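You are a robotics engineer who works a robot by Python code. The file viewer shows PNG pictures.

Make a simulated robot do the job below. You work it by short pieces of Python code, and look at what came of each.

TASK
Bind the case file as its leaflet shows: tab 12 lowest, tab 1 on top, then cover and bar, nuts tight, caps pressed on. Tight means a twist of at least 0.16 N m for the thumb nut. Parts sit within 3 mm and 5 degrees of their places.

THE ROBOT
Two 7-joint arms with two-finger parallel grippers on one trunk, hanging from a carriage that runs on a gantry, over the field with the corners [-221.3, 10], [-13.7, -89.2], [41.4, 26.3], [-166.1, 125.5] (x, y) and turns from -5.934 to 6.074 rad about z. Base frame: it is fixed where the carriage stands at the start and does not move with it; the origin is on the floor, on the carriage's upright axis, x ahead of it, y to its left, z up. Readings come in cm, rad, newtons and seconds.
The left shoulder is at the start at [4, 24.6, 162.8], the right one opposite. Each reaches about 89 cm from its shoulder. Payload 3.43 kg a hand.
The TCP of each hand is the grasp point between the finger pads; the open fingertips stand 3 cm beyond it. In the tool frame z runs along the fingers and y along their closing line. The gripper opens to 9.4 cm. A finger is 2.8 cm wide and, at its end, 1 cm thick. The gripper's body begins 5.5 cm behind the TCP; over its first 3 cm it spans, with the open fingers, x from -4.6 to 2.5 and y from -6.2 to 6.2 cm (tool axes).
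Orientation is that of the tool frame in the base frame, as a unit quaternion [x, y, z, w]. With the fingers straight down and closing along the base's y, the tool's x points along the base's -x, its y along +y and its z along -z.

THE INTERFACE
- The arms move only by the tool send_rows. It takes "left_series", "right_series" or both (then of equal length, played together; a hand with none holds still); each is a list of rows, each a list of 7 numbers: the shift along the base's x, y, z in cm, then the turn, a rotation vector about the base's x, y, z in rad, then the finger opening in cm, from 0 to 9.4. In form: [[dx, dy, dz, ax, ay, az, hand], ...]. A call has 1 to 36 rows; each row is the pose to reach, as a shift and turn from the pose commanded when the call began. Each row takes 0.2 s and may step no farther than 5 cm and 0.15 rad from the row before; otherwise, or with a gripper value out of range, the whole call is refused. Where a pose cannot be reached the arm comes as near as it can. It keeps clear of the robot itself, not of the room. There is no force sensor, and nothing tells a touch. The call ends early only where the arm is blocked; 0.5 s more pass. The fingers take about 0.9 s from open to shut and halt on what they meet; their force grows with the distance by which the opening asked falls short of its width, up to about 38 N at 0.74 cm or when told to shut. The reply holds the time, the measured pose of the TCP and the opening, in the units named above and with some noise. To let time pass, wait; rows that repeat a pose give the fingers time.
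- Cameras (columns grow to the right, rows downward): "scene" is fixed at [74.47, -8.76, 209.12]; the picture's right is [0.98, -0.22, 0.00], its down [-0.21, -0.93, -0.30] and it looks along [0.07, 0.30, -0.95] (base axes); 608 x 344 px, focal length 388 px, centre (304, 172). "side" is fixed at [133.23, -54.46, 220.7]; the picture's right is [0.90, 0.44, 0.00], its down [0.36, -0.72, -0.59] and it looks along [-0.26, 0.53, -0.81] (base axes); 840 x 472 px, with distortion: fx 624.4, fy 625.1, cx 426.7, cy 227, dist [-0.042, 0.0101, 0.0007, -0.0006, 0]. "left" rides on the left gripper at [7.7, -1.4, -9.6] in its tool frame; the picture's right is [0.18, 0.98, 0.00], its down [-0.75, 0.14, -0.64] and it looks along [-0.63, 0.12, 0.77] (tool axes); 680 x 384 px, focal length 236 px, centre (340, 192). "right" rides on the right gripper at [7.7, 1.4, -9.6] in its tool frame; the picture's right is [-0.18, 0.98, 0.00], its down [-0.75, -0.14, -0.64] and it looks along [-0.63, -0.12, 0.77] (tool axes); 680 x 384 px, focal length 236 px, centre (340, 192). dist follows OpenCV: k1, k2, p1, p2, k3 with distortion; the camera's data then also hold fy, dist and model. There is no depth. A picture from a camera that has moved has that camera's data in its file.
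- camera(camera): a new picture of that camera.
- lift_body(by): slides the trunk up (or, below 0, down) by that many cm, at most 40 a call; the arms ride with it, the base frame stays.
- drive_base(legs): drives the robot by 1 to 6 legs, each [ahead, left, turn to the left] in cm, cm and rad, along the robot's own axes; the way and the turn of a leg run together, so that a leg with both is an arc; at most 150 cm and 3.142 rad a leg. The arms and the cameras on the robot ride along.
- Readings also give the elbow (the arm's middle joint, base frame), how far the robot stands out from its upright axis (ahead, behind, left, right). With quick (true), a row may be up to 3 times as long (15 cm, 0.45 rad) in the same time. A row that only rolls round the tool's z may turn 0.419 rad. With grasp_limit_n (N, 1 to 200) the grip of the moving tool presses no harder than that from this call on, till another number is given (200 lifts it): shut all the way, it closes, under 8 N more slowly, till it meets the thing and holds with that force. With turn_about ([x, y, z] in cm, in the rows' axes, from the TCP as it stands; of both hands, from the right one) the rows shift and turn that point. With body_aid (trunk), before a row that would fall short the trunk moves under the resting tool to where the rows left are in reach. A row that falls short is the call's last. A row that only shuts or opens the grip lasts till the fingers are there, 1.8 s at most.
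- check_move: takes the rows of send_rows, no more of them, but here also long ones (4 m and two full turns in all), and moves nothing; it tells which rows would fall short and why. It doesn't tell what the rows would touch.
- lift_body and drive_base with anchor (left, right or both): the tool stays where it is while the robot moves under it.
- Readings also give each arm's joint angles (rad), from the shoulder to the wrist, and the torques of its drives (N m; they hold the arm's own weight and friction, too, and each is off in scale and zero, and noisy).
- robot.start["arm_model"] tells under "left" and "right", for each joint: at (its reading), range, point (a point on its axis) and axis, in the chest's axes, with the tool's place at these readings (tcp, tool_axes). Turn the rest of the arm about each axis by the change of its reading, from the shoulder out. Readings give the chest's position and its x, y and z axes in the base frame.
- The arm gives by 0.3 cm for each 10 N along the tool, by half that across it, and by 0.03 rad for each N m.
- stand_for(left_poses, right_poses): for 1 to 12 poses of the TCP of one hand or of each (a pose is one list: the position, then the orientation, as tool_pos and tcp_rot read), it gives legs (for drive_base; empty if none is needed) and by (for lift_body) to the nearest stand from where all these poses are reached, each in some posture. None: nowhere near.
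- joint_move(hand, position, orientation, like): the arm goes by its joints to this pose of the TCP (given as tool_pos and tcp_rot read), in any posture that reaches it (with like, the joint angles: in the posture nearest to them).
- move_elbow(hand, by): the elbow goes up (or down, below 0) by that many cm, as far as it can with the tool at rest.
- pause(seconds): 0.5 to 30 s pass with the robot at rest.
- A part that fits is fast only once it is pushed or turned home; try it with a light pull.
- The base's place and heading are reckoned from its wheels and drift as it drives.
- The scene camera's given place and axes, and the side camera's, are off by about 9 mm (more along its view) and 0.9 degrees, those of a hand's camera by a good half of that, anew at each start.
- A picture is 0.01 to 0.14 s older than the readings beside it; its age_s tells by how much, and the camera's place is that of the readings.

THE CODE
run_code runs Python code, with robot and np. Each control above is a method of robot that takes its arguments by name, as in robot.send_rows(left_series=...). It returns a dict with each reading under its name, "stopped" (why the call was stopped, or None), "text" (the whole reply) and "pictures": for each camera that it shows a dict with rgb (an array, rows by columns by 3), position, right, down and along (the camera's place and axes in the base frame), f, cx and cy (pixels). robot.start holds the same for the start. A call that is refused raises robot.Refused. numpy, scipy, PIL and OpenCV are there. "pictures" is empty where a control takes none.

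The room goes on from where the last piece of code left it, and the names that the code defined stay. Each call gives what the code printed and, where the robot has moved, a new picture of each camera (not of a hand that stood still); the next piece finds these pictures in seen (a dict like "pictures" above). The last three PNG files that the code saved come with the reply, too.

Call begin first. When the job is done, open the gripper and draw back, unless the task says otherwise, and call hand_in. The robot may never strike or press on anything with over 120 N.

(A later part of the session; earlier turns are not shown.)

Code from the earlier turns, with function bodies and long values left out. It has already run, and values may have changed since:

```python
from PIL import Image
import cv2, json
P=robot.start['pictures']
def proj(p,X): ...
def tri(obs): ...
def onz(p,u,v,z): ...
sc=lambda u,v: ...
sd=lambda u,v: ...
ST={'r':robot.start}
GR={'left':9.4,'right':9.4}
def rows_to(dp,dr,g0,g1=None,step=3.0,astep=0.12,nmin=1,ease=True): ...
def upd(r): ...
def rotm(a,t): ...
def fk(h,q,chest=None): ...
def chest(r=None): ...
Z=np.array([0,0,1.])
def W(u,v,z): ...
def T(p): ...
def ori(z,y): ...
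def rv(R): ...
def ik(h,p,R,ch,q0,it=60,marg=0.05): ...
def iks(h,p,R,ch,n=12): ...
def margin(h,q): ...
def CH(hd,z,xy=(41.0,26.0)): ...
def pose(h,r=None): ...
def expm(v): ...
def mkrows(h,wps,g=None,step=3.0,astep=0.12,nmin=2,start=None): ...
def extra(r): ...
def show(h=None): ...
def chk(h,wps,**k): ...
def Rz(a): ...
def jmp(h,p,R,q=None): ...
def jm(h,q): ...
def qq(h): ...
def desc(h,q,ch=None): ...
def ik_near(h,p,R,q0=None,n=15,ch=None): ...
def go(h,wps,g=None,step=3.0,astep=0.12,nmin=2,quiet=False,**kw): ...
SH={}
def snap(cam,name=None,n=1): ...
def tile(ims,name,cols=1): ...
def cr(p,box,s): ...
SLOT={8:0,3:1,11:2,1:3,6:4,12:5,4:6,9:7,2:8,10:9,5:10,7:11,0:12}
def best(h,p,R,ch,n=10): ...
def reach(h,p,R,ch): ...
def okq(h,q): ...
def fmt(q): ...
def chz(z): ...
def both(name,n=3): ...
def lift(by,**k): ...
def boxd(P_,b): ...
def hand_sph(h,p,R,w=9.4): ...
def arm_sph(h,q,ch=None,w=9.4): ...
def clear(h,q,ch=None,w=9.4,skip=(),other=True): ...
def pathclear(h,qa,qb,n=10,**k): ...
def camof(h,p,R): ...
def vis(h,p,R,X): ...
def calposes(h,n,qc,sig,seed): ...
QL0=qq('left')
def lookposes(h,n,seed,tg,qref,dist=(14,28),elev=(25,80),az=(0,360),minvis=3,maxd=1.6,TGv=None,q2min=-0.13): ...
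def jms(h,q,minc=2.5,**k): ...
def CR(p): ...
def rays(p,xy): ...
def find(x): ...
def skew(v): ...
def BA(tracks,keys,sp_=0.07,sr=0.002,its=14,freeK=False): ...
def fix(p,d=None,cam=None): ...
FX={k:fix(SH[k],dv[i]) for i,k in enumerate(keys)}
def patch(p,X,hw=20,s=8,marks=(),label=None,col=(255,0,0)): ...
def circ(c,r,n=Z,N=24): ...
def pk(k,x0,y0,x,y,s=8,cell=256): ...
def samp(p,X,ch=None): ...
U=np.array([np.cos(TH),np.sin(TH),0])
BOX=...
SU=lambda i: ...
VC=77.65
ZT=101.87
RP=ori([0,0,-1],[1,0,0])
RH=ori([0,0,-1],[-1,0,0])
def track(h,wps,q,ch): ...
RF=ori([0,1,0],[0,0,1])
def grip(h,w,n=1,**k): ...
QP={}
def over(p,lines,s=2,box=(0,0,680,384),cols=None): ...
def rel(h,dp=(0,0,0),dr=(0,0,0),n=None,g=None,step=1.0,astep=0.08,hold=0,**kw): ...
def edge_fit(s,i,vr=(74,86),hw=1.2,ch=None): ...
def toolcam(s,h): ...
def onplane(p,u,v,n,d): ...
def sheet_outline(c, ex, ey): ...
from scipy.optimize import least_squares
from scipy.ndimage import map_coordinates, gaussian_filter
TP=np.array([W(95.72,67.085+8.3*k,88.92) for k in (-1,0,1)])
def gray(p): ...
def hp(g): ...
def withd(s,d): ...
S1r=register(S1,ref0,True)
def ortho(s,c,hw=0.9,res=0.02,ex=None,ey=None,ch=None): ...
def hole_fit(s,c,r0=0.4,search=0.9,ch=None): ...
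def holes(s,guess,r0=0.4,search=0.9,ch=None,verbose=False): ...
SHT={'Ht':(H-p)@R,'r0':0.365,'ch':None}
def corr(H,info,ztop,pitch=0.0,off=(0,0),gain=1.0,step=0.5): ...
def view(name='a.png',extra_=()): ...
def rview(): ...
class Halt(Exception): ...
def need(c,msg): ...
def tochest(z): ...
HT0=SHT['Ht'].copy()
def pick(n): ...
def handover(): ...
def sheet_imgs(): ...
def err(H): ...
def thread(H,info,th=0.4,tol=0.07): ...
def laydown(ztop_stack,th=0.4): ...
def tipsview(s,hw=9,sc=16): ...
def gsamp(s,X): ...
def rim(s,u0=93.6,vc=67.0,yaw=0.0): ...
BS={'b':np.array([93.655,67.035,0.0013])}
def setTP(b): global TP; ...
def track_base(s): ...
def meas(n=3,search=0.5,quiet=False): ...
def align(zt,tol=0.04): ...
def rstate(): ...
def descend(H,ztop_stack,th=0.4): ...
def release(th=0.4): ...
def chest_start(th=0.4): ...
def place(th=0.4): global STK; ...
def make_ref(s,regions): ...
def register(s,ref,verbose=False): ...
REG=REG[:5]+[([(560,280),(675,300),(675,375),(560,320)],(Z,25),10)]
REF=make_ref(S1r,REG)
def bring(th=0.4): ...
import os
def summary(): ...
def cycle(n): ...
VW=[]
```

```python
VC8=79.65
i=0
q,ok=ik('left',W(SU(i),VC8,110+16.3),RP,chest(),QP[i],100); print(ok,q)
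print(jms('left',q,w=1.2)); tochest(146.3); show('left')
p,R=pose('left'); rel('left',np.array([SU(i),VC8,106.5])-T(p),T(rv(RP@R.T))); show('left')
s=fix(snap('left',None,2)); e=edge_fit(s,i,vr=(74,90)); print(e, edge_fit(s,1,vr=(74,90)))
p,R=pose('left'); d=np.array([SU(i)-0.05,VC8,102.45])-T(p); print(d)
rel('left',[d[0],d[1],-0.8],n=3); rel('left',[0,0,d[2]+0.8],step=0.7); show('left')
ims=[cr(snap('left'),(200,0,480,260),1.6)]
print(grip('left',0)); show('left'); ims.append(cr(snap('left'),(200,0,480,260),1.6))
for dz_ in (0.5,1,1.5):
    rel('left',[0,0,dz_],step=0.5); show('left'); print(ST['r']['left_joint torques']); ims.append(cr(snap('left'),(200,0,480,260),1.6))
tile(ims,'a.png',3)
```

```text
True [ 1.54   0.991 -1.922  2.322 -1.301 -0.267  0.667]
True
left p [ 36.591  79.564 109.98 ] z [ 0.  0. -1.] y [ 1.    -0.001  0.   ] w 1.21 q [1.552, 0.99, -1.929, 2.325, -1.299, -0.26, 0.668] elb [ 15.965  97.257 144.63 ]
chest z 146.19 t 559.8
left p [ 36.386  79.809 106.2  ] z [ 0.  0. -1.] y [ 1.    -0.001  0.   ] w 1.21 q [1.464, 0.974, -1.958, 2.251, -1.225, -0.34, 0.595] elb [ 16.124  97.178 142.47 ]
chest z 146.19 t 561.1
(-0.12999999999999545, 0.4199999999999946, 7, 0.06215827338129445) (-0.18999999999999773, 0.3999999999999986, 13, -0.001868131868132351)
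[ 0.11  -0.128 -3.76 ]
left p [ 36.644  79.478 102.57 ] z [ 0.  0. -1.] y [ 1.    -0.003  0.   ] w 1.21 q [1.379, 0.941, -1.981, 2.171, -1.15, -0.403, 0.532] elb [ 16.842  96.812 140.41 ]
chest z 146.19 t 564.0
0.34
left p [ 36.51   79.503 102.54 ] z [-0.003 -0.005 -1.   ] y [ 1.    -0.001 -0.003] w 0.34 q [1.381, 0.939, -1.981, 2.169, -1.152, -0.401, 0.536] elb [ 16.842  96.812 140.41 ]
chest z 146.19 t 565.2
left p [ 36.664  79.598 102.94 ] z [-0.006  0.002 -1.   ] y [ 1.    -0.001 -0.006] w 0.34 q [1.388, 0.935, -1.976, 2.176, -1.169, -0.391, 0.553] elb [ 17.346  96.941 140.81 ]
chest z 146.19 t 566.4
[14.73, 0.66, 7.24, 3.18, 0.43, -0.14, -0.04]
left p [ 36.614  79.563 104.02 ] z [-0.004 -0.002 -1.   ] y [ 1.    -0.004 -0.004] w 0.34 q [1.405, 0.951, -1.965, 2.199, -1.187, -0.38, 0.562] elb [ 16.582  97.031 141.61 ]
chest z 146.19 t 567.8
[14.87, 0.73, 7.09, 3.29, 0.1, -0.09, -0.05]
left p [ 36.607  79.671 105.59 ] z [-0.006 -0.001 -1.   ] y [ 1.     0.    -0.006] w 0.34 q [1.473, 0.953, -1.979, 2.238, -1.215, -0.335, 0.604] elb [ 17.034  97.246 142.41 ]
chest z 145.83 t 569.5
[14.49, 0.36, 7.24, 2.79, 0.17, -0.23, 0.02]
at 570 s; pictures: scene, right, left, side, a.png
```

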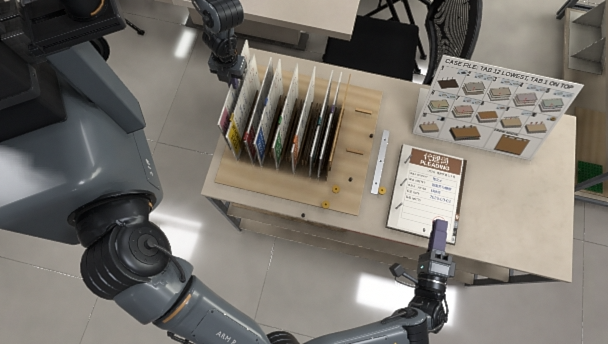

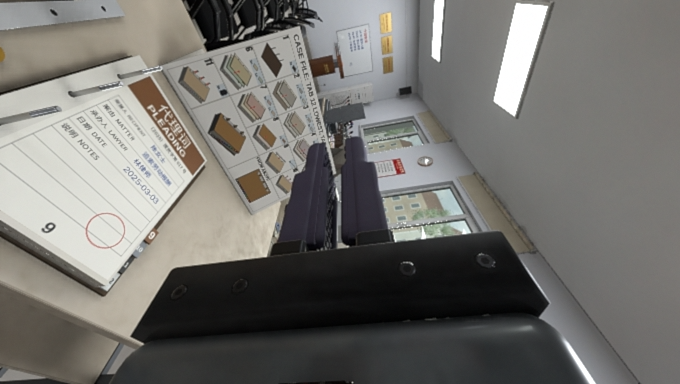

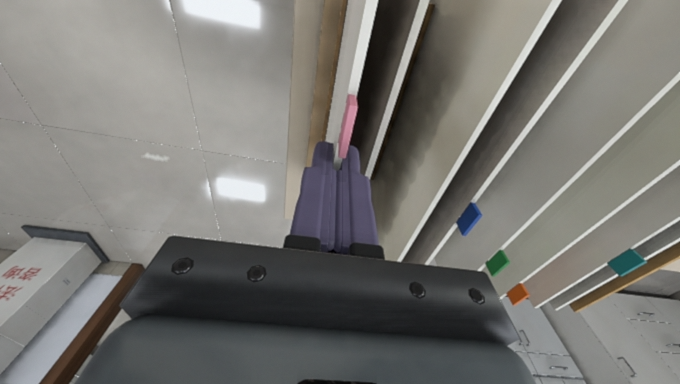

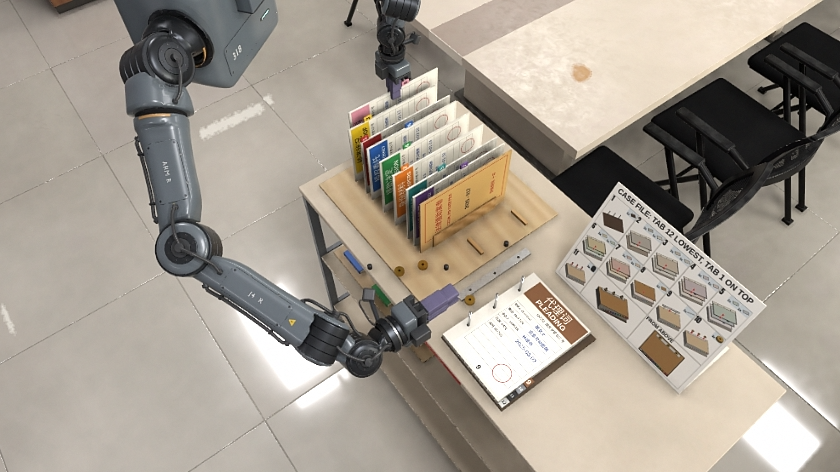

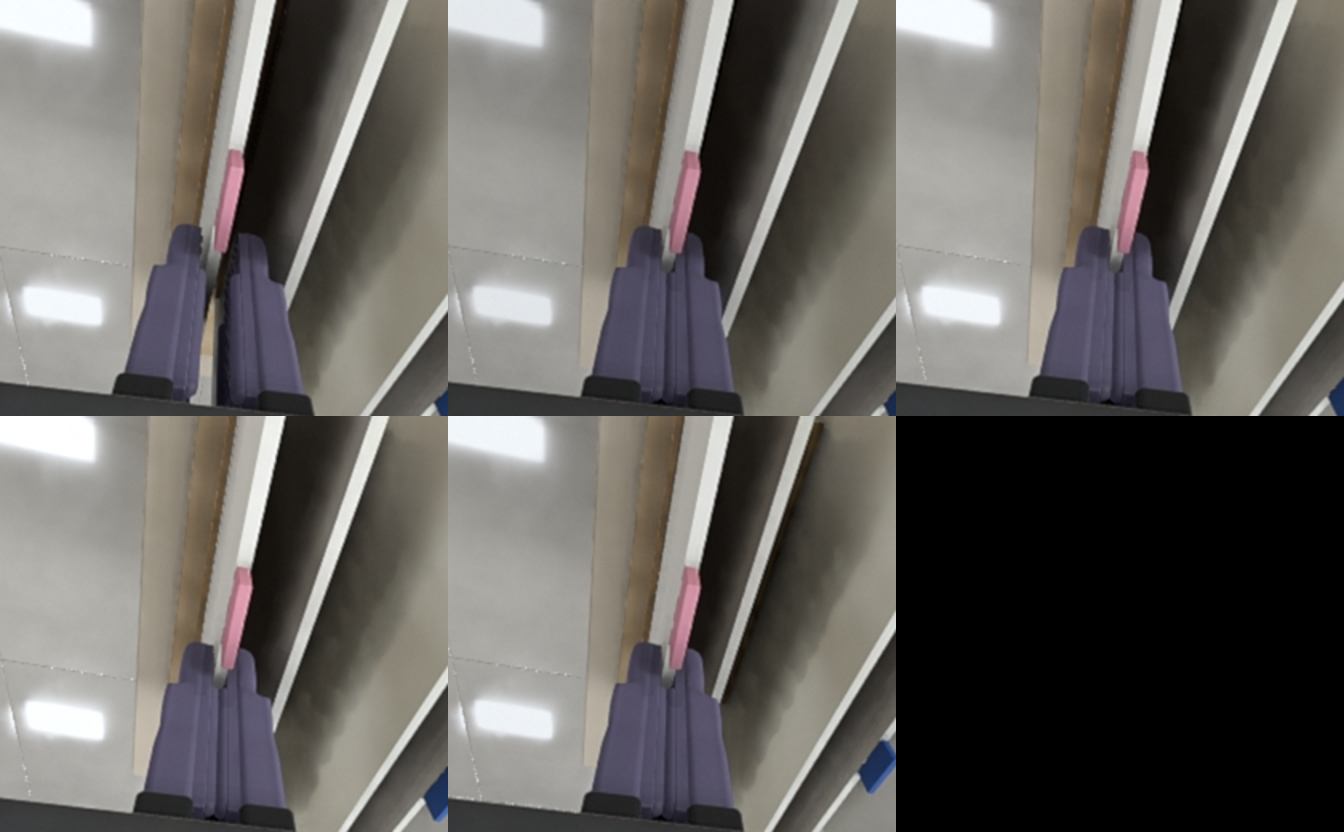

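```python
p,R=pose('left'); ST['sheetL']=R.T@(W(T(p)[0],VC8,ZT+3.0)-p); print(ST['sheetL'])
ims=[]
for dz_ in (1.5,1.5,2,4,7):
    lift(dz_); show('left'); print(ST['r']['left_joint torques']); ims.append(cr(snap('left'),(200,0,480,260),1.6))
    if not 0.2<ST['r']['left_width']<0.45: break
tile(ims,'a.png',3)
```

```text
[-0.002  0.004  0.77 ]
left p [ 36.719  79.691 107.07 ] z [-0.006  0.002 -1.   ] y [ 1.    -0.001 -0.006] w 0.34 q [1.466, 0.956, -1.97, 2.241, -1.218, -0.342, 0.604] elb [ 16.805  96.96  143.71 ]
chest z 147.27 t 570.9
[14.73, 0.36, 7.07, 2.93, 0.14, -0.11, -0.03]
left p [ 36.73   79.552 108.63 ] z [ 0.004  0.002 -1.   ] y [ 1.    -0.001  0.004] w 0.34 q [1.468, 0.958, -1.977, 2.244, -1.208, -0.351, 0.602] elb [ 16.618  97.048 145.32 ]
chest z 148.98 t 572.3
[14.51, 1.29, 6.79, 2.94, -0.13, 0.08, 0.01]
left p [ 36.613  79.496 110.57 ] z [ 0.004  0.002 -1.   ] y [ 1.    -0.001  0.004] w 0.34 q [1.461, 0.958, -1.974, 2.243, -1.21, -0.353, 0.6] elb [ 16.483  97.216 147.55 ]
chest z 151.09 t 573.8
[14.47, 1.33, 6.81, 3.13, -0.13, 0.04, -0.06]
left p [ 36.587  79.573 114.53 ] z [ 0.004  0.002 -1.   ] y [ 1.    -0.001  0.004] w 0.34 q [1.466, 0.958, -1.976, 2.244, -1.21, -0.351, 0.602] elb [ 16.58   97.152 151.42 ]
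chest z 154.88 t 575.5
[14.35, 1.01, 6.65, 3.49, -0.15, 0.03, -0.03]
left p [ 36.589  79.662 121.52 ] z [ 0.002  0.003 -1.   ] y [ 1.    -0.001  0.002] w 0.34 q [1.463, 0.958, -1.976, 2.241, -1.21, -0.351, 0.6] elb [ 16.525  97.081 158.35 ]
chest z 162.04 t 577.4
[14.37, 1.12, 6.8, 3.2, -0.14, 0.04, 0.0]
at 578 s; pictures: scene, right, left, side, a.png
```

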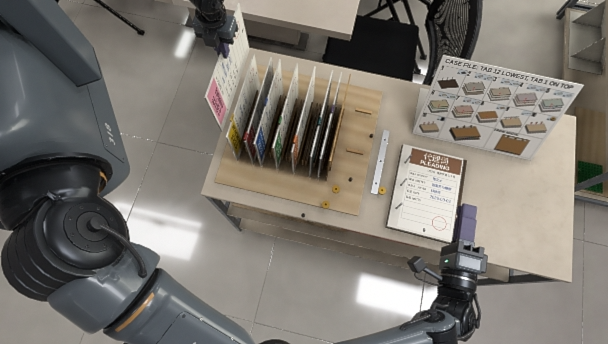

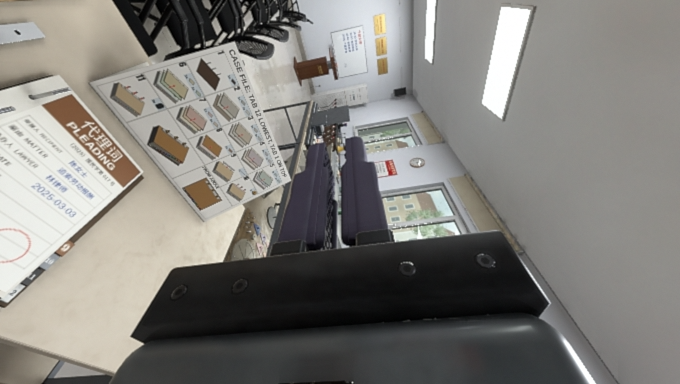

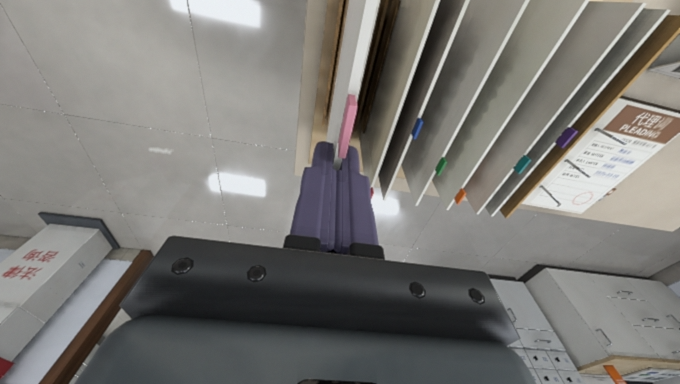

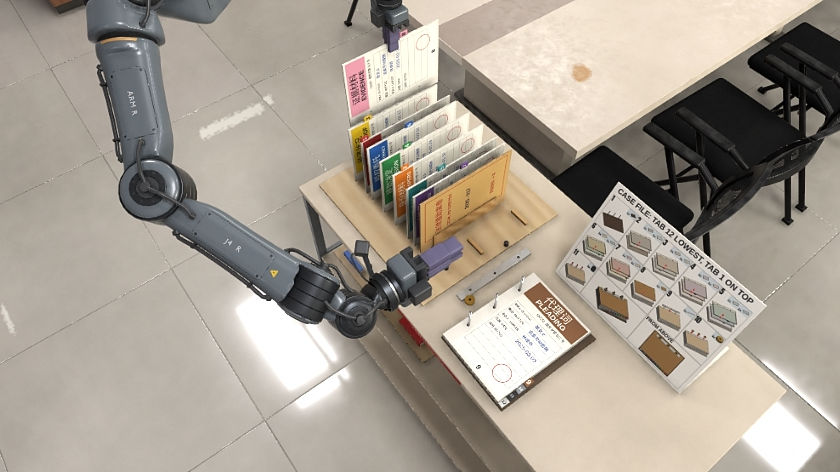

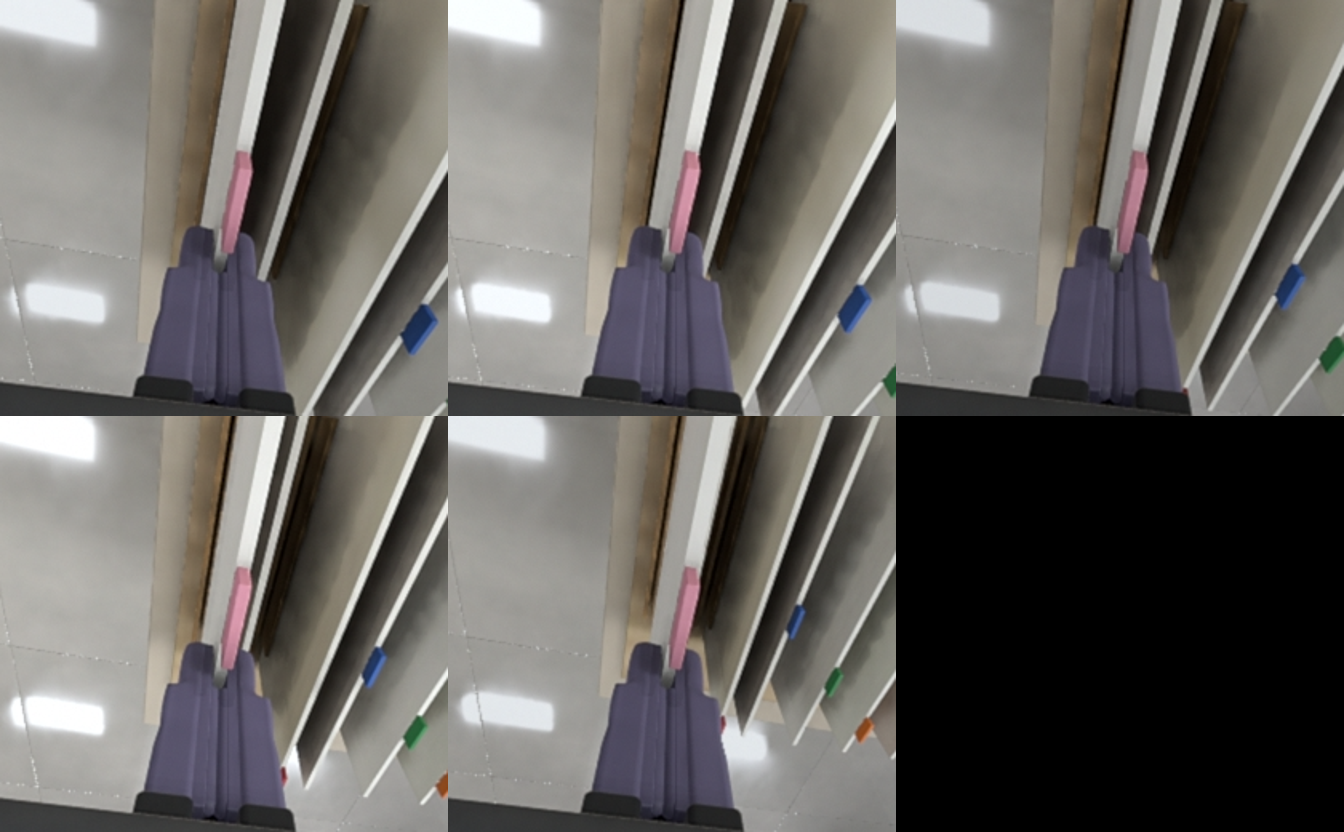

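```python
def held(h='left'): need(0.1<ST['r'][h+'_width']<0.5,'lost')
def spin(dl):
    ho=W(57,76-dl,127)
    go('left',(ho,RP),step=2); need(ST['ok'],'carry'); held()
    go('left',[(ho,Rz(-90)@RP),(ho,Rz(-180)@RP)],astep=0.11); need(ST['ok'],'spin')
    p,R=pose('left'); rel('left',T(ho-p),T(rv(RH@R.T))); show('left'); held()
def pick(n):
    i=SLOT[n]; dl={6:1.9,7:-1.9}.get(n,0.0)
    tochest(146.3)
    q,ok=ik('left',W(SU(i),VC+dl,109),RP,chest(),QP[i],100); need(ok,'ik')
    if abs(GR['left']-1.2)>0.01: grip('left',1.2)
    need(jms('left',q,w=1.2,minc=2.0),'left path')
    p,R=pose('left'); rel('left',np.array([SU(i),VC+dl,106.5])-T(p),T(rv(RP@R.T))); need(ST['ok'],'move')
    p,R=pose('left'); d=np.array([SU(i)-0.03,VC+dl,102.4])-T(p)
    rel('left',[d[0],d[1],-0.8],n=3); rel('left',[0,0,d[2]+0.8],step=0.7); need(ST['ok'],'descent')
    s=fix(snap('left',None,2)); p,R=pose('left'); e=edge_fit(s,i,vr=(74,90)) if n else None; print('edge',e,T(p))
    if e is not None:
        du=SU(i)+e[0]-T(p)[0]
        if 0.06<abs(du)<0.4: rel('left',[du,0,0],hold=1); print('centred by',round(du,2))
    ST['im_pick']=cr(snap('left'),(240,60,440,260),2.5)
    w=grip('left',0); p,R=pose('left'); print('grip',w,T(p),T(R[:,2])); held()
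    ST['sheetL']=R.T@(W(T(p)[0],VC,ZT)-p)
    for dz_ in (1,1.5,1.5,2):
        lift(dz_); held(); t=T(pose('left')[1][:,2]); need(np.abs(t[:2]).max()<0.03,'side load in slot')
    tochest(162.3); held()
    rel('left',[0,1.5 if i<3 else 0,127-T(pose('left')[0])[2]],step=1); need(ST['ok'],'lift2'); held()
    spin(dl)
try:
    p,R=pose('left'); print(chk('left',[(p+W(0,1.5,127-p[2]),R)]))
    rel('left',[0,1.5,127-p[2]],step=1); show('left'); need(ST['ok'],'lift2'); held()
    spin(0); handover(); bring(); place(); summary()
except Halt as e: print('HALT',e); show()
```

```text
every row is in reach
left p [ 36.61   81.057 127.01 ] z [ 0.004 -0.    -1.   ] y [ 1.    -0.001  0.004] w 0.34 q [1.614, 1.023, -1.948, 2.32, -1.3, -0.215, 0.632] elb [ 14.321  97.359 161.79 ]
chest z 162.05 t 579.7
left p [ 56.828  76.276 126.97 ] z [ 0.006 -0.006 -1.   ] y [-1.    -0.    -0.006] w 0.34 q [1.874, 0.29, -2.257, 1.798, -0.922, 0.157, -2.316] elb [ 36.144  88.236 169.94 ]
chest z 161.88 t 589.6
handover d [-0.087  6.614 -0.017]
right grip 0.33
reg 23 base [ 93.504  67.275 -23.334] du [0.377 0.333 0.289] dv -0.539 z [91.566 91.563 91.56 ] res 0.05 sc [ 69  77 129]
in tool [ 4.395  0.085 15.365]
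aligned after 7
reg 22 base [ 93.504  67.24  -23.544] du [0.016 0.027 0.037] dv 0.019 z [90.241 90.218 90.195] res 0.05 sc [ 75  70 130]
  at 88.97 [0. 0. 0.]
reg 24 base [ 93.506  67.24  -22.986] du [-0.074 -0.05  -0.025] dv -0.043 z [89.014 88.969 88.925] res 0.09 sc [74 19 49]
  at 88.30 [0. 0. 0.]
  at 87.50 [0. 0. 0.]
  at 86.30 [0. 0. 0.]
  at 84.80 [0. 0. 0.]
  at 84.15 [0. 0. 0.]
base [93.538 67.255 -0.023] stack 82.45000000000002
at 641 s; pictures: scene, right, left, side, d.png
```

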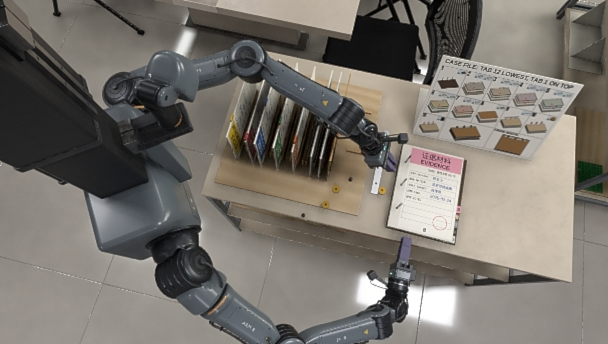

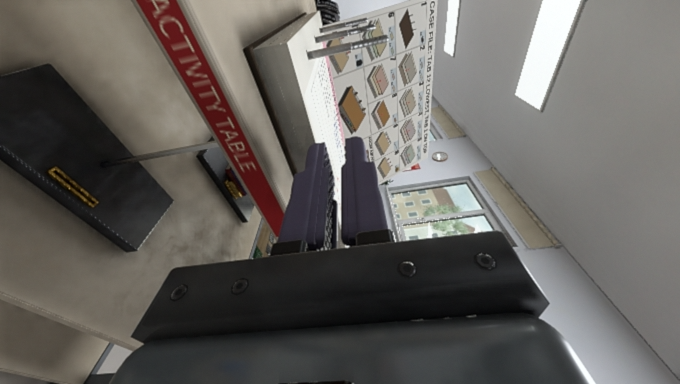

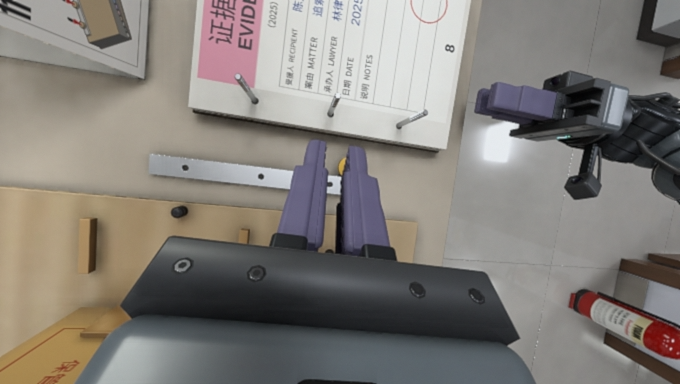

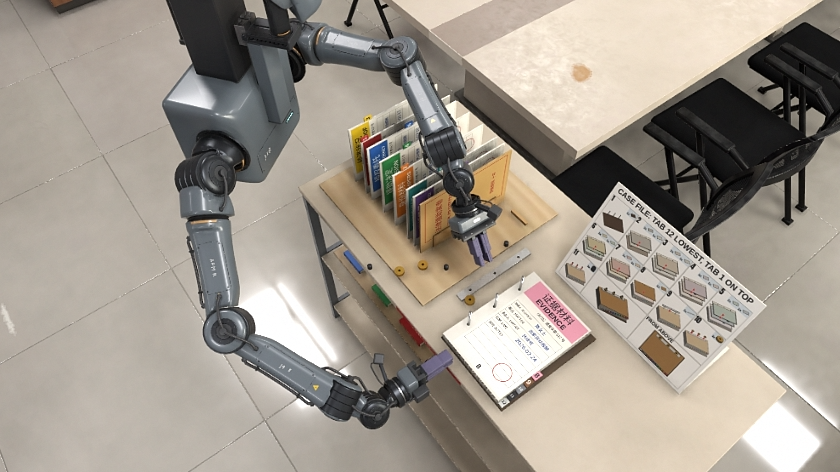

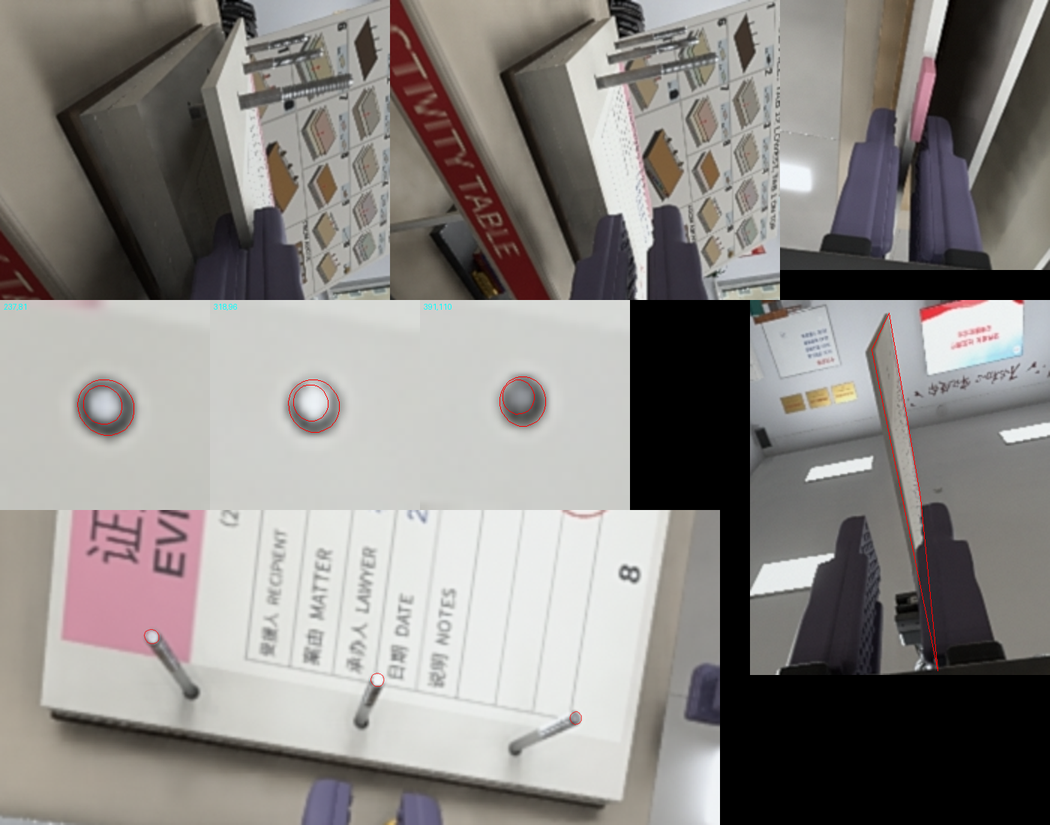

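```python
cycle(7)
```

```text
edge (-0.01999999999999602, 0.4000000000000057, 7, -2.489200879672939e-19) [ 67.597  75.695 102.4  ]
centred by 0.13
grip 0.33 [ 67.597  75.695 102.4  ] [ 0.  0. -1.]
left p [ 56.956  77.866 126.8  ] z [-0.004 -0.002 -1.   ] y [-1.     0.001  0.004] w 0.33 q [1.845, 0.312, -2.25, 1.751, -0.948, 0.159, -2.37] elb [ 35.81   88.775 169.52 ]
chest z 162.43 t 670.1
handover d [0.053 6.515 0.018]
right grip 0.34
reg 23 base [ 93.504  67.225 -23.653] du [0.267 0.284 0.3  ] dv 0.001 z [92.226 92.17  92.114] res 0.00 sc [ 77  67 103]
in tool [ 4.439 -0.083 15.733]
aligned after 4
reg 23 base [ 93.501  67.245 -23.491] du [-0.018  0.     0.018] dv 0.055 z [90.325 90.284 90.244] res 0.01 sc [ 99  65 104]
  at 88.97 [ 0.002 -0.008  0.   ]
reg 22 base [ 93.508  67.245 -23.288] du [0.02 0.02 0.02] dv 0.022 z [88.963 88.978 88.993] res 0.00 sc [72 18 56]
  at 88.30 [ 0.    -0.007  0.   ]
  at 87.50 [ 0.002 -0.008  0.   ]
  at 86.30 [ 0.    -0.007  0.   ]
  at 84.55 [ 0.    -0.007  0.   ]
base [93.539 67.275 -0.023] stack 82.85000000000002
done 7
at 716 s; pictures: scene, right, left, side, d.png
```

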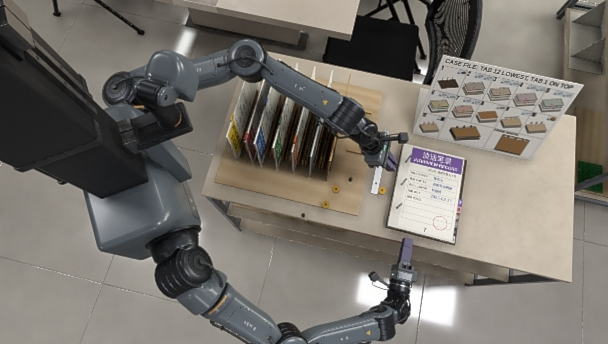

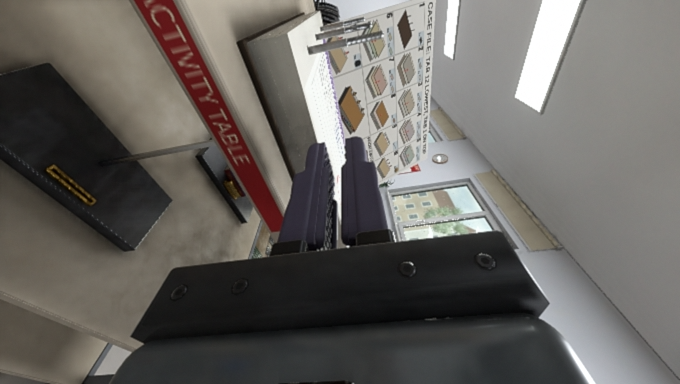

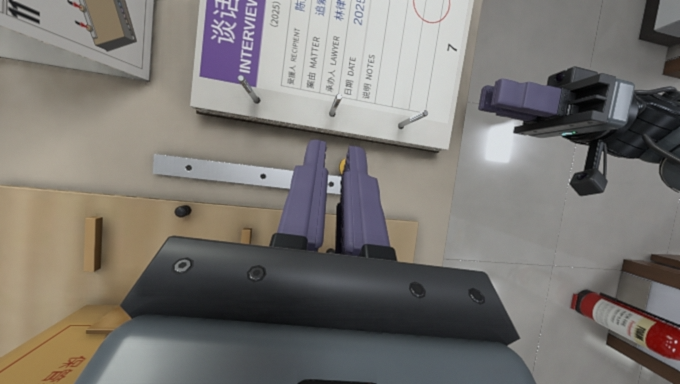

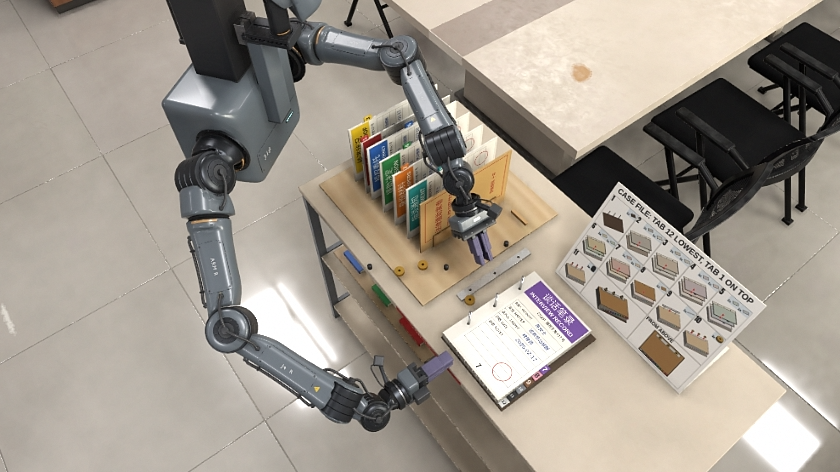

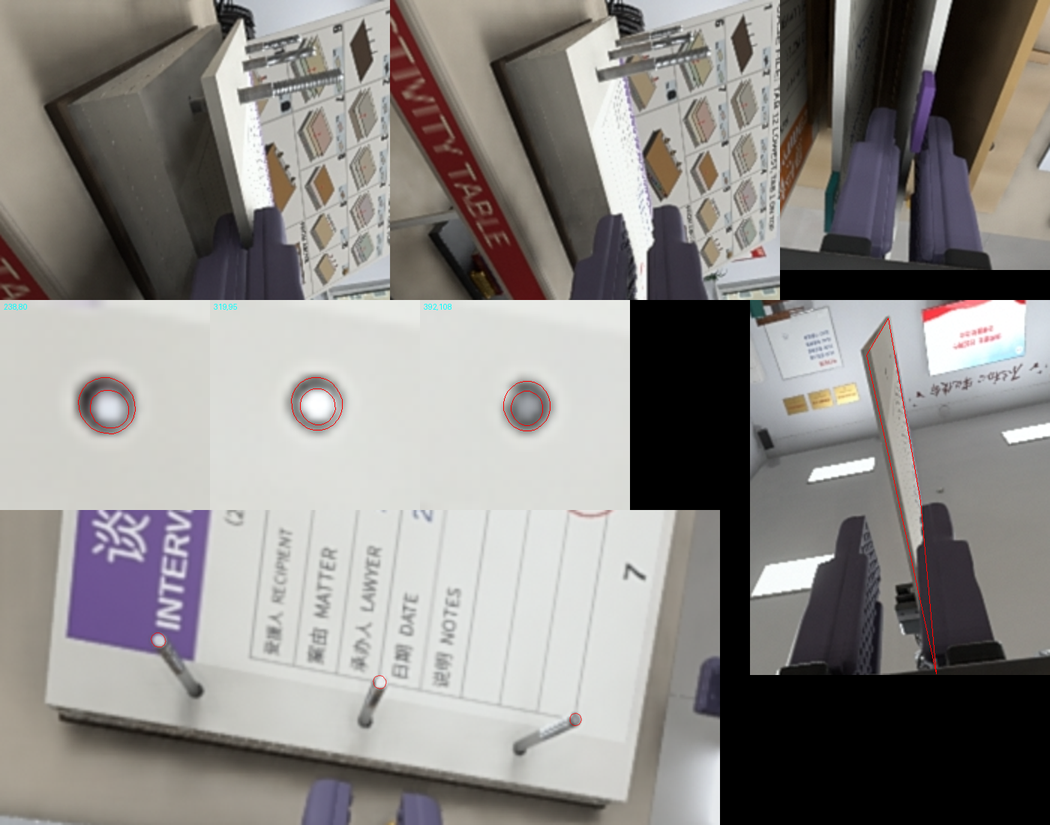

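```python
s=ST['s_after']
for z in (82.6,82.85,83.1,83.4):
    a=onz(s,190.4,106.2,z);b=onz(s,448.2,149.3,z);print(z,np.linalg.norm(a-b),T(a),T(b))
cycle(6)
```

```text
82.6 29.876231866242428 [94.157 82.063 82.6  ] [93.469 52.195 82.6  ]
82.85 29.606135498953705 [94.109 81.949 82.85 ] [93.428 52.351 82.85 ]
83.1 29.336039131664972 [94.061 81.835 83.1  ] [93.386 52.507 83.1  ]
83.4 29.011923490918473 [94.004 81.698 83.4  ] [93.336 52.694 83.4  ]
edge (-0.03999999999999915, 0.4000000000000057, 9, -0.0020000000000005443) [ 47.78  79.66 102.31]
centred by 0.07
grip 0.33 [ 47.915  79.702 102.22 ] [-0.006  0.006 -1.   ]
left p [ 56.875  73.994 127.15 ] z [ 0.004 -0.005 -1.   ] y [-1.     0.001 -0.004] w 0.33 q [1.874, 0.244, -2.258, 1.815, -0.908, 0.15, -2.255] elb [ 37.68   87.085 170.59 ]
chest z 162.34 t 745.4
handover d [-0.049  6.464  0.429]
right grip 0.34
reg 23 base [ 93.504  67.245 -23.283] du [0.185 0.211 0.237] dv 0.161 z [91.722 91.731 91.739] res 0.01 sc [ 73  73 129]
in tool [ 4.419  0.108 15.665]
aligned after 11
reg 23 base [ 93.507  67.285 -22.702] du [0.048 0.07  0.091] dv 0.086 z [90.379 90.368 90.358] res 0.05 sc [ 82  85 122]
HALT not aligned
left p [ 87.727  67.847 102.88 ] z [ 0.584 -0.062 -0.81 ] y [-0.038 -0.998  0.049] w 1.22 q [1.791, -0.101, -1.836, 0.988, -0.864, 0.084, -1.014] elb [ 44.804  77.631 126.71 ]
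right p [99.734 51.593 90.11 ] z [0.029 1.    0.006] y [ 0.007 -0.006  1.   ] w 0.34 q [0.668, 0.836, -0.733, 1.0, -0.449, 0.876, 2.306] elb [ 70.968  14.506 102.57 ]
chest z 120.09 t 791.2
at 791 s; pictures: scene, right, left, side
```

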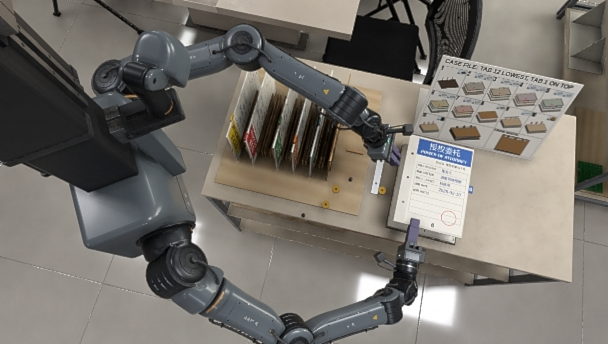

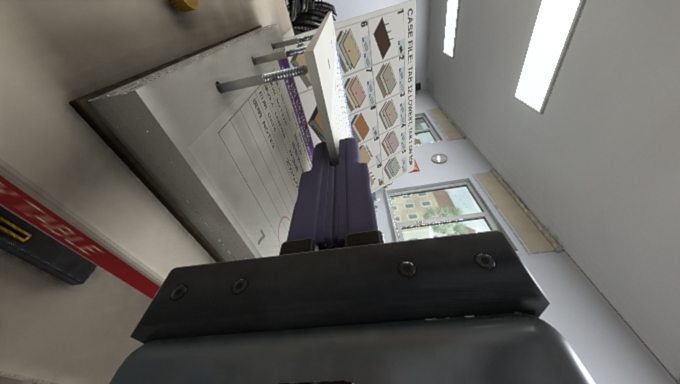

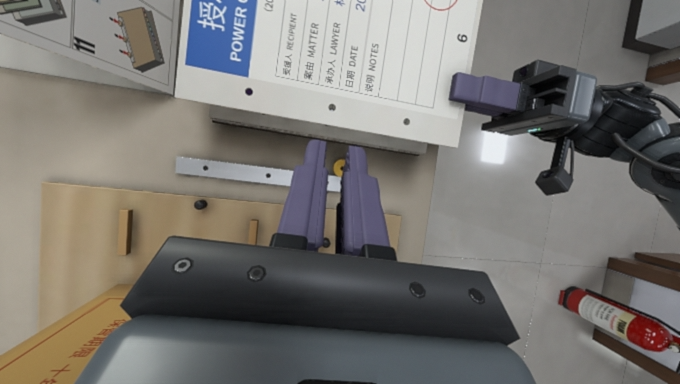

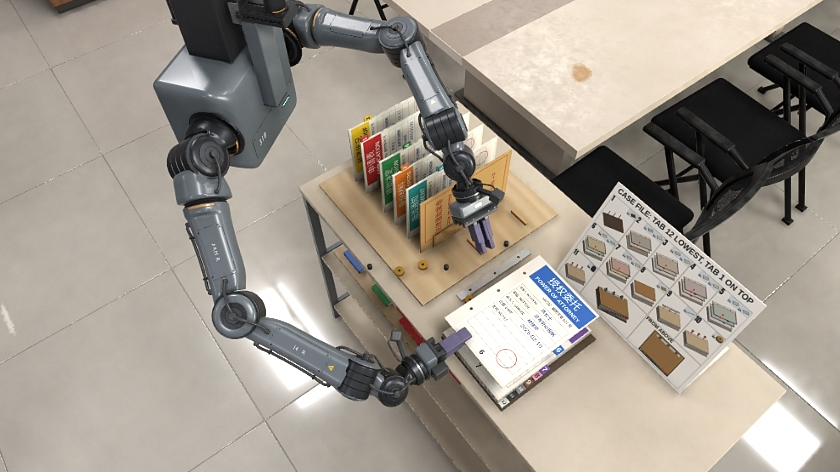

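```python
def align(zt,tol=0.04,log=False):
    H,info=meas(3,quiet=True)
    for k in range(30):
        if log: print(k,(T(H)-T(TP))[:,0],'%.3f'%(T(H)-T(TP))[1,1],'%.4f'%info['pitch'])
        if err(H)<tol+0.0012*k and abs(info['pitch'])<0.009 and abs(T(H)[1,2]-zt)<0.3: break
        z=T(H)[1,2]; g=1.0 if err(H)>0.25 else 0.5
        dr=np.array([-info['pitch'] if abs(info['pitch'])>0.007 else 0,0,-info['yaw'] if abs(info['yaw'])>0.002 else 0])*g
        d=np.r_[(T(TP[1])-T(H[1]))[:2]*g,(zt-z) if abs(zt-z)>0.25 else 0]
        arm=T(pose('right')[0])-T(H[1]); rel('right',d+expm(dr)@arm-arm,dr,step=0.5,hold=1); need(ST['ok'],'move')
        H,info=meas(3,quiet=True)
    print('aligned after',k); H,info=meas(4); need(err(H)<0.085,'not aligned'); return H,info
try:
    align(90.32,log=True); place(); summary()
except Halt as e: print('HALT',e); show()
```

```text
0 [0.045 0.063 0.081] 0.086 -0.0008
1 [0.014 0.036 0.058] -0.037 0.0032
2 [-0.036 -0.009  0.018] 0.110 -0.0003
3 [-0.035 -0.008  0.019] 0.011 -0.0007
aligned after 3
reg 23 base [ 93.508  67.285 -22.649] du [-0.025 -0.003  0.019] dv 0.003 z [90.274 90.277 90.28 ] res 0.00 sc [ 90  81 130]
aligned after 0
reg 23 base [ 93.51   67.285 -22.535] du [-0.033 -0.008  0.017] dv 0.009 z [90.281 90.275 90.268] res 0.04 sc [ 89  78 128]
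  at 88.97 [0. 0. 0.]
reg 23 base [ 93.516  67.24  -23.418] du [-0.031 -0.02  -0.01 ] dv 0.021 z [88.984 88.982 88.98 ] res 0.01 sc [78 20 54]
  at 88.30 [0. 0. 0.]
  at 87.50 [0. 0. 0.]
  at 86.30 [0.002 0.002 0.   ]
  at 84.95 [-0.     0.001  0.   ]
base [93.533 67.285 -0.024] stack 83.25000000000003
at 807 s; pictures: scene, right, left, side, d.png
```

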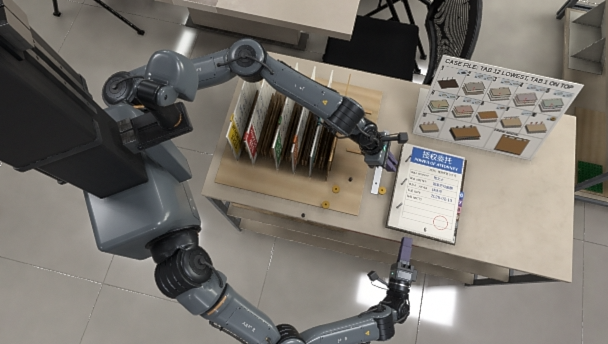

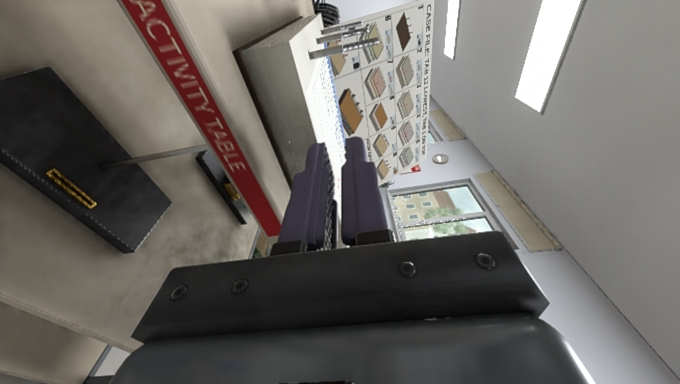

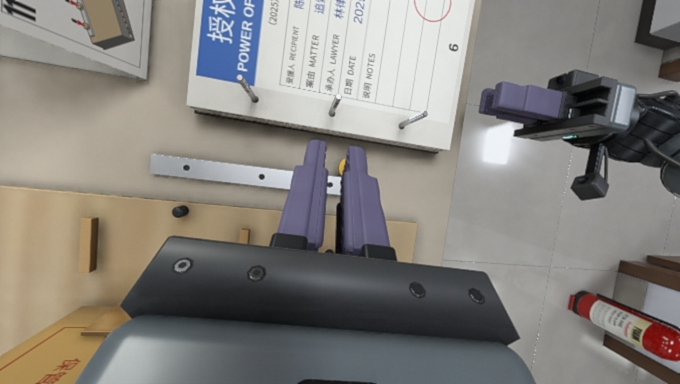

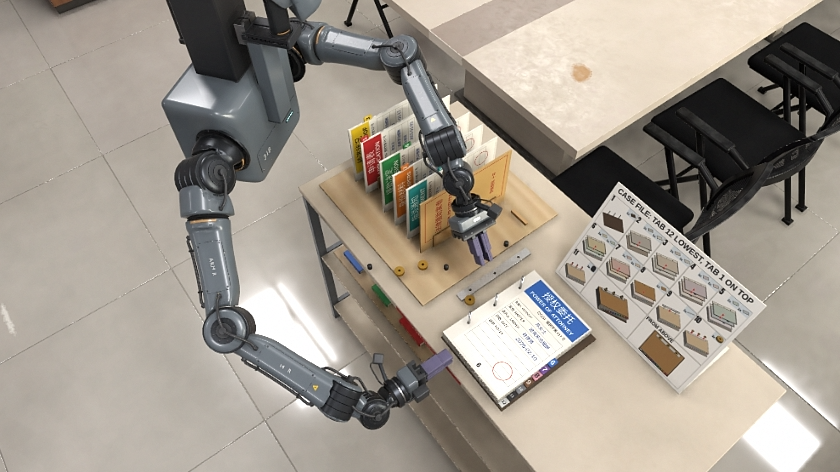

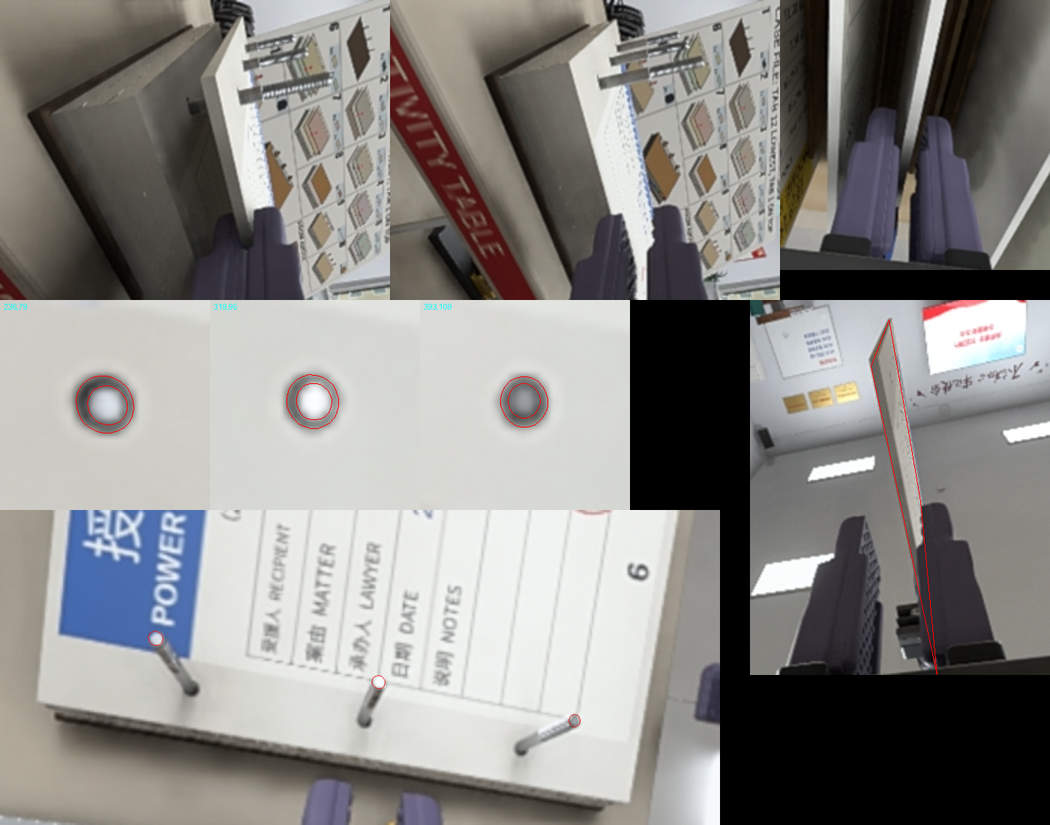

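```python
cycle(5)
```

```text
edge (0.05000000000000426, 0.3999999999999986, 8, -0.0007142857142864101) [ 64.94   77.574 102.27 ]
grip 0.37 [ 64.921  77.521 102.27 ] [ 0.004  0.007 -1.   ]
left p [ 57.004  76.116 126.94 ] z [ 0.001  0.002 -1.   ] y [-1.     0.001 -0.001] w 0.35 q [1.841, 0.286, -2.241, 1.777, -0.946, 0.138, -2.328] elb [ 36.565  88.47  169.98 ]
chest z 162.69 t 836.0
handover d [-0.092  6.49   0.123]
right grip 0.33
reg 23 base [ 93.492  67.195 -21.494] du [-1.352 -0.609  0.135] dv 0.912 z [94.38  93.311 92.241] res 1.51 sc [57 -7 -1]
HALT hole fit
left p [ 87.704  67.78  102.59 ] z [ 0.581 -0.059 -0.812] y [-0.038 -0.998  0.045] w 1.24 q [1.791, -0.103, -1.831, 0.983, -0.873, 0.08, -1.023] elb [ 45.039  77.3   126.38 ]
right p [99.893 51.447 91.62 ] z [0.022 1.    0.013] y [ 0.001 -0.013  1.   ] w 0.33 q [0.674, 0.859, -0.723, 1.035, -0.45, 0.867, 2.328] elb [ 71.3    13.556 102.59 ]
chest z 119.68 t 864.8
at 865 s; pictures: scene, right, left, side
```

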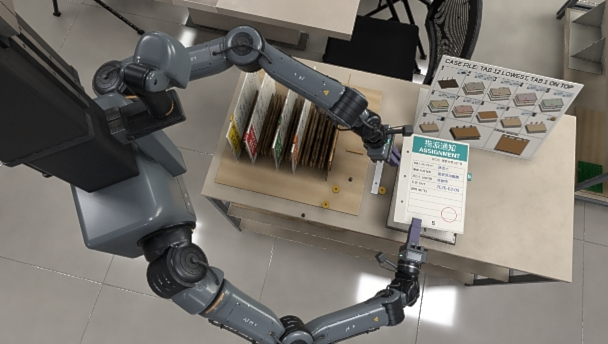

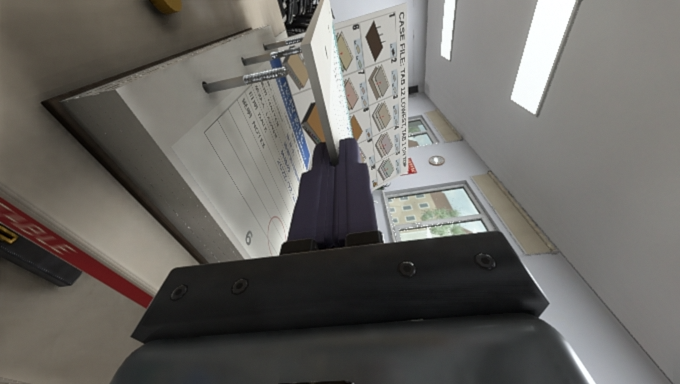

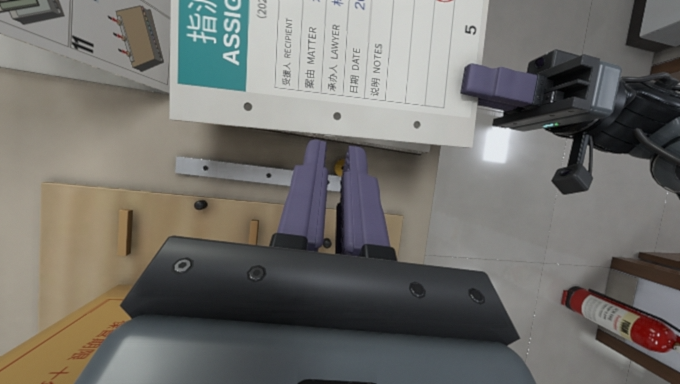

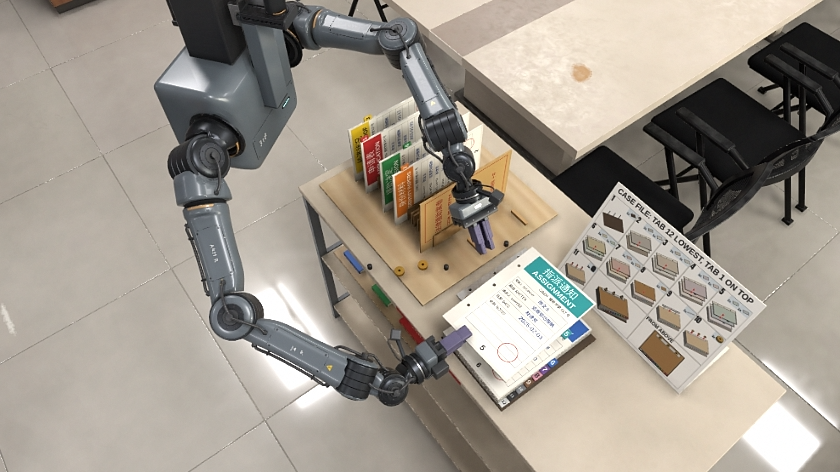

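```python
def seed_holes(s,z,ch=None):
    g=gray(s).astype(np.float32); r=(gaussian_filter(g,7)-gaussian_filter(g,1.8)); r[150:]=0; r[:,:180]=0; r[:,500:]=0
    from scipy.ndimage import maximum_filter
    ys,xs=np.where((r==maximum_filter(r,9))&(r>15)); C=[]
    for x,y in zip(xs,ys):
        c=onz(s,x+.5,y+.5,z)
        if 92<T(c)[0]<101:
            c,rr,sc_=hole_fit(s,c,0.365,0.15,ch)
            if sc_>15: C.append(c)
    best=None
    for a in C:
        for b in C:
            d=T(b-a)
            if abs(np.linalg.norm(d)-16.6)<0.9 and d[1]>15:
                for m in C:
                    e=np.linalg.norm(m-(a+b)/2)
                    if e<0.5 and (best is None or e<best[0]): best=(e,np.array([a,m,b]))
    return None if best is None else best[1]
def reseed():
    s=fix(snap('left',None,3)); p,R=pose('right'); G=seed_holes(s,p[2]+0.15); need(G is not None,'no holes')
    H,info=holes(s,G,SHT['r0'],0.3); need(info['res']<0.3,'hole fit'); SHT['Ht']=(H-p)@R; print('in tool',SHT['Ht'].ravel(),'yaw',info['yaw']); return H,info
def prealign():
    H,info=reseed(); info['yaw']-=BS['b'][2]
    if abs(info['yaw'])>0.02: corr(H,info,T(H)[1,2],pitch=info['pitch']); reseed()
try:
    setTP(np.array([93.51,67.27,-0.023])); prealign(); show('right'); place(); summary()
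except Halt as e: print('HALT',e); show()
```

```text
in tool [ 5.165  0.004  6.97   5.741 -0.062 15.249  6.317 -0.128 23.529] yaw 0.04762257294979925
in tool [ 5.133  0.184  7.03   5.694  0.119 15.311  6.254  0.053 23.591] yaw -0.02121981551085582
right p [99.915 51.469 91.48 ] z [0.089 0.996 0.009] y [ 0.    -0.009  1.   ] w 0.33 q [0.595, 0.86, -0.642, 1.114, -0.405, 0.773, 2.353] elb [ 70.265  12.985 101.72 ]
chest z 119.72 t 866.5
aligned after 7
reg 23 base [ 93.505  67.265 -23.233] du [-0.002 -0.011 -0.02 ] dv -0.007 z [90.298 90.3   90.301] res 0.04 sc [ 87 103 129]
  at 88.97 [0. 0. 0.]
reg 24 base [ 93.514  67.23  -23.528] du [-0.017 -0.026 -0.035] dv -0.004 z [88.946 88.932 88.919] res 0.02 sc [75 20 52]
  at 88.30 [0. 0. 0.]
  at 87.50 [0. 0. 0.]
  at 86.30 [0. 0. 0.]
  at 85.35 [0. 0. 0.]
base [93.53  67.28  -0.023] stack 83.65000000000003
at 887 s; pictures: scene, right, left, side, d.png
```

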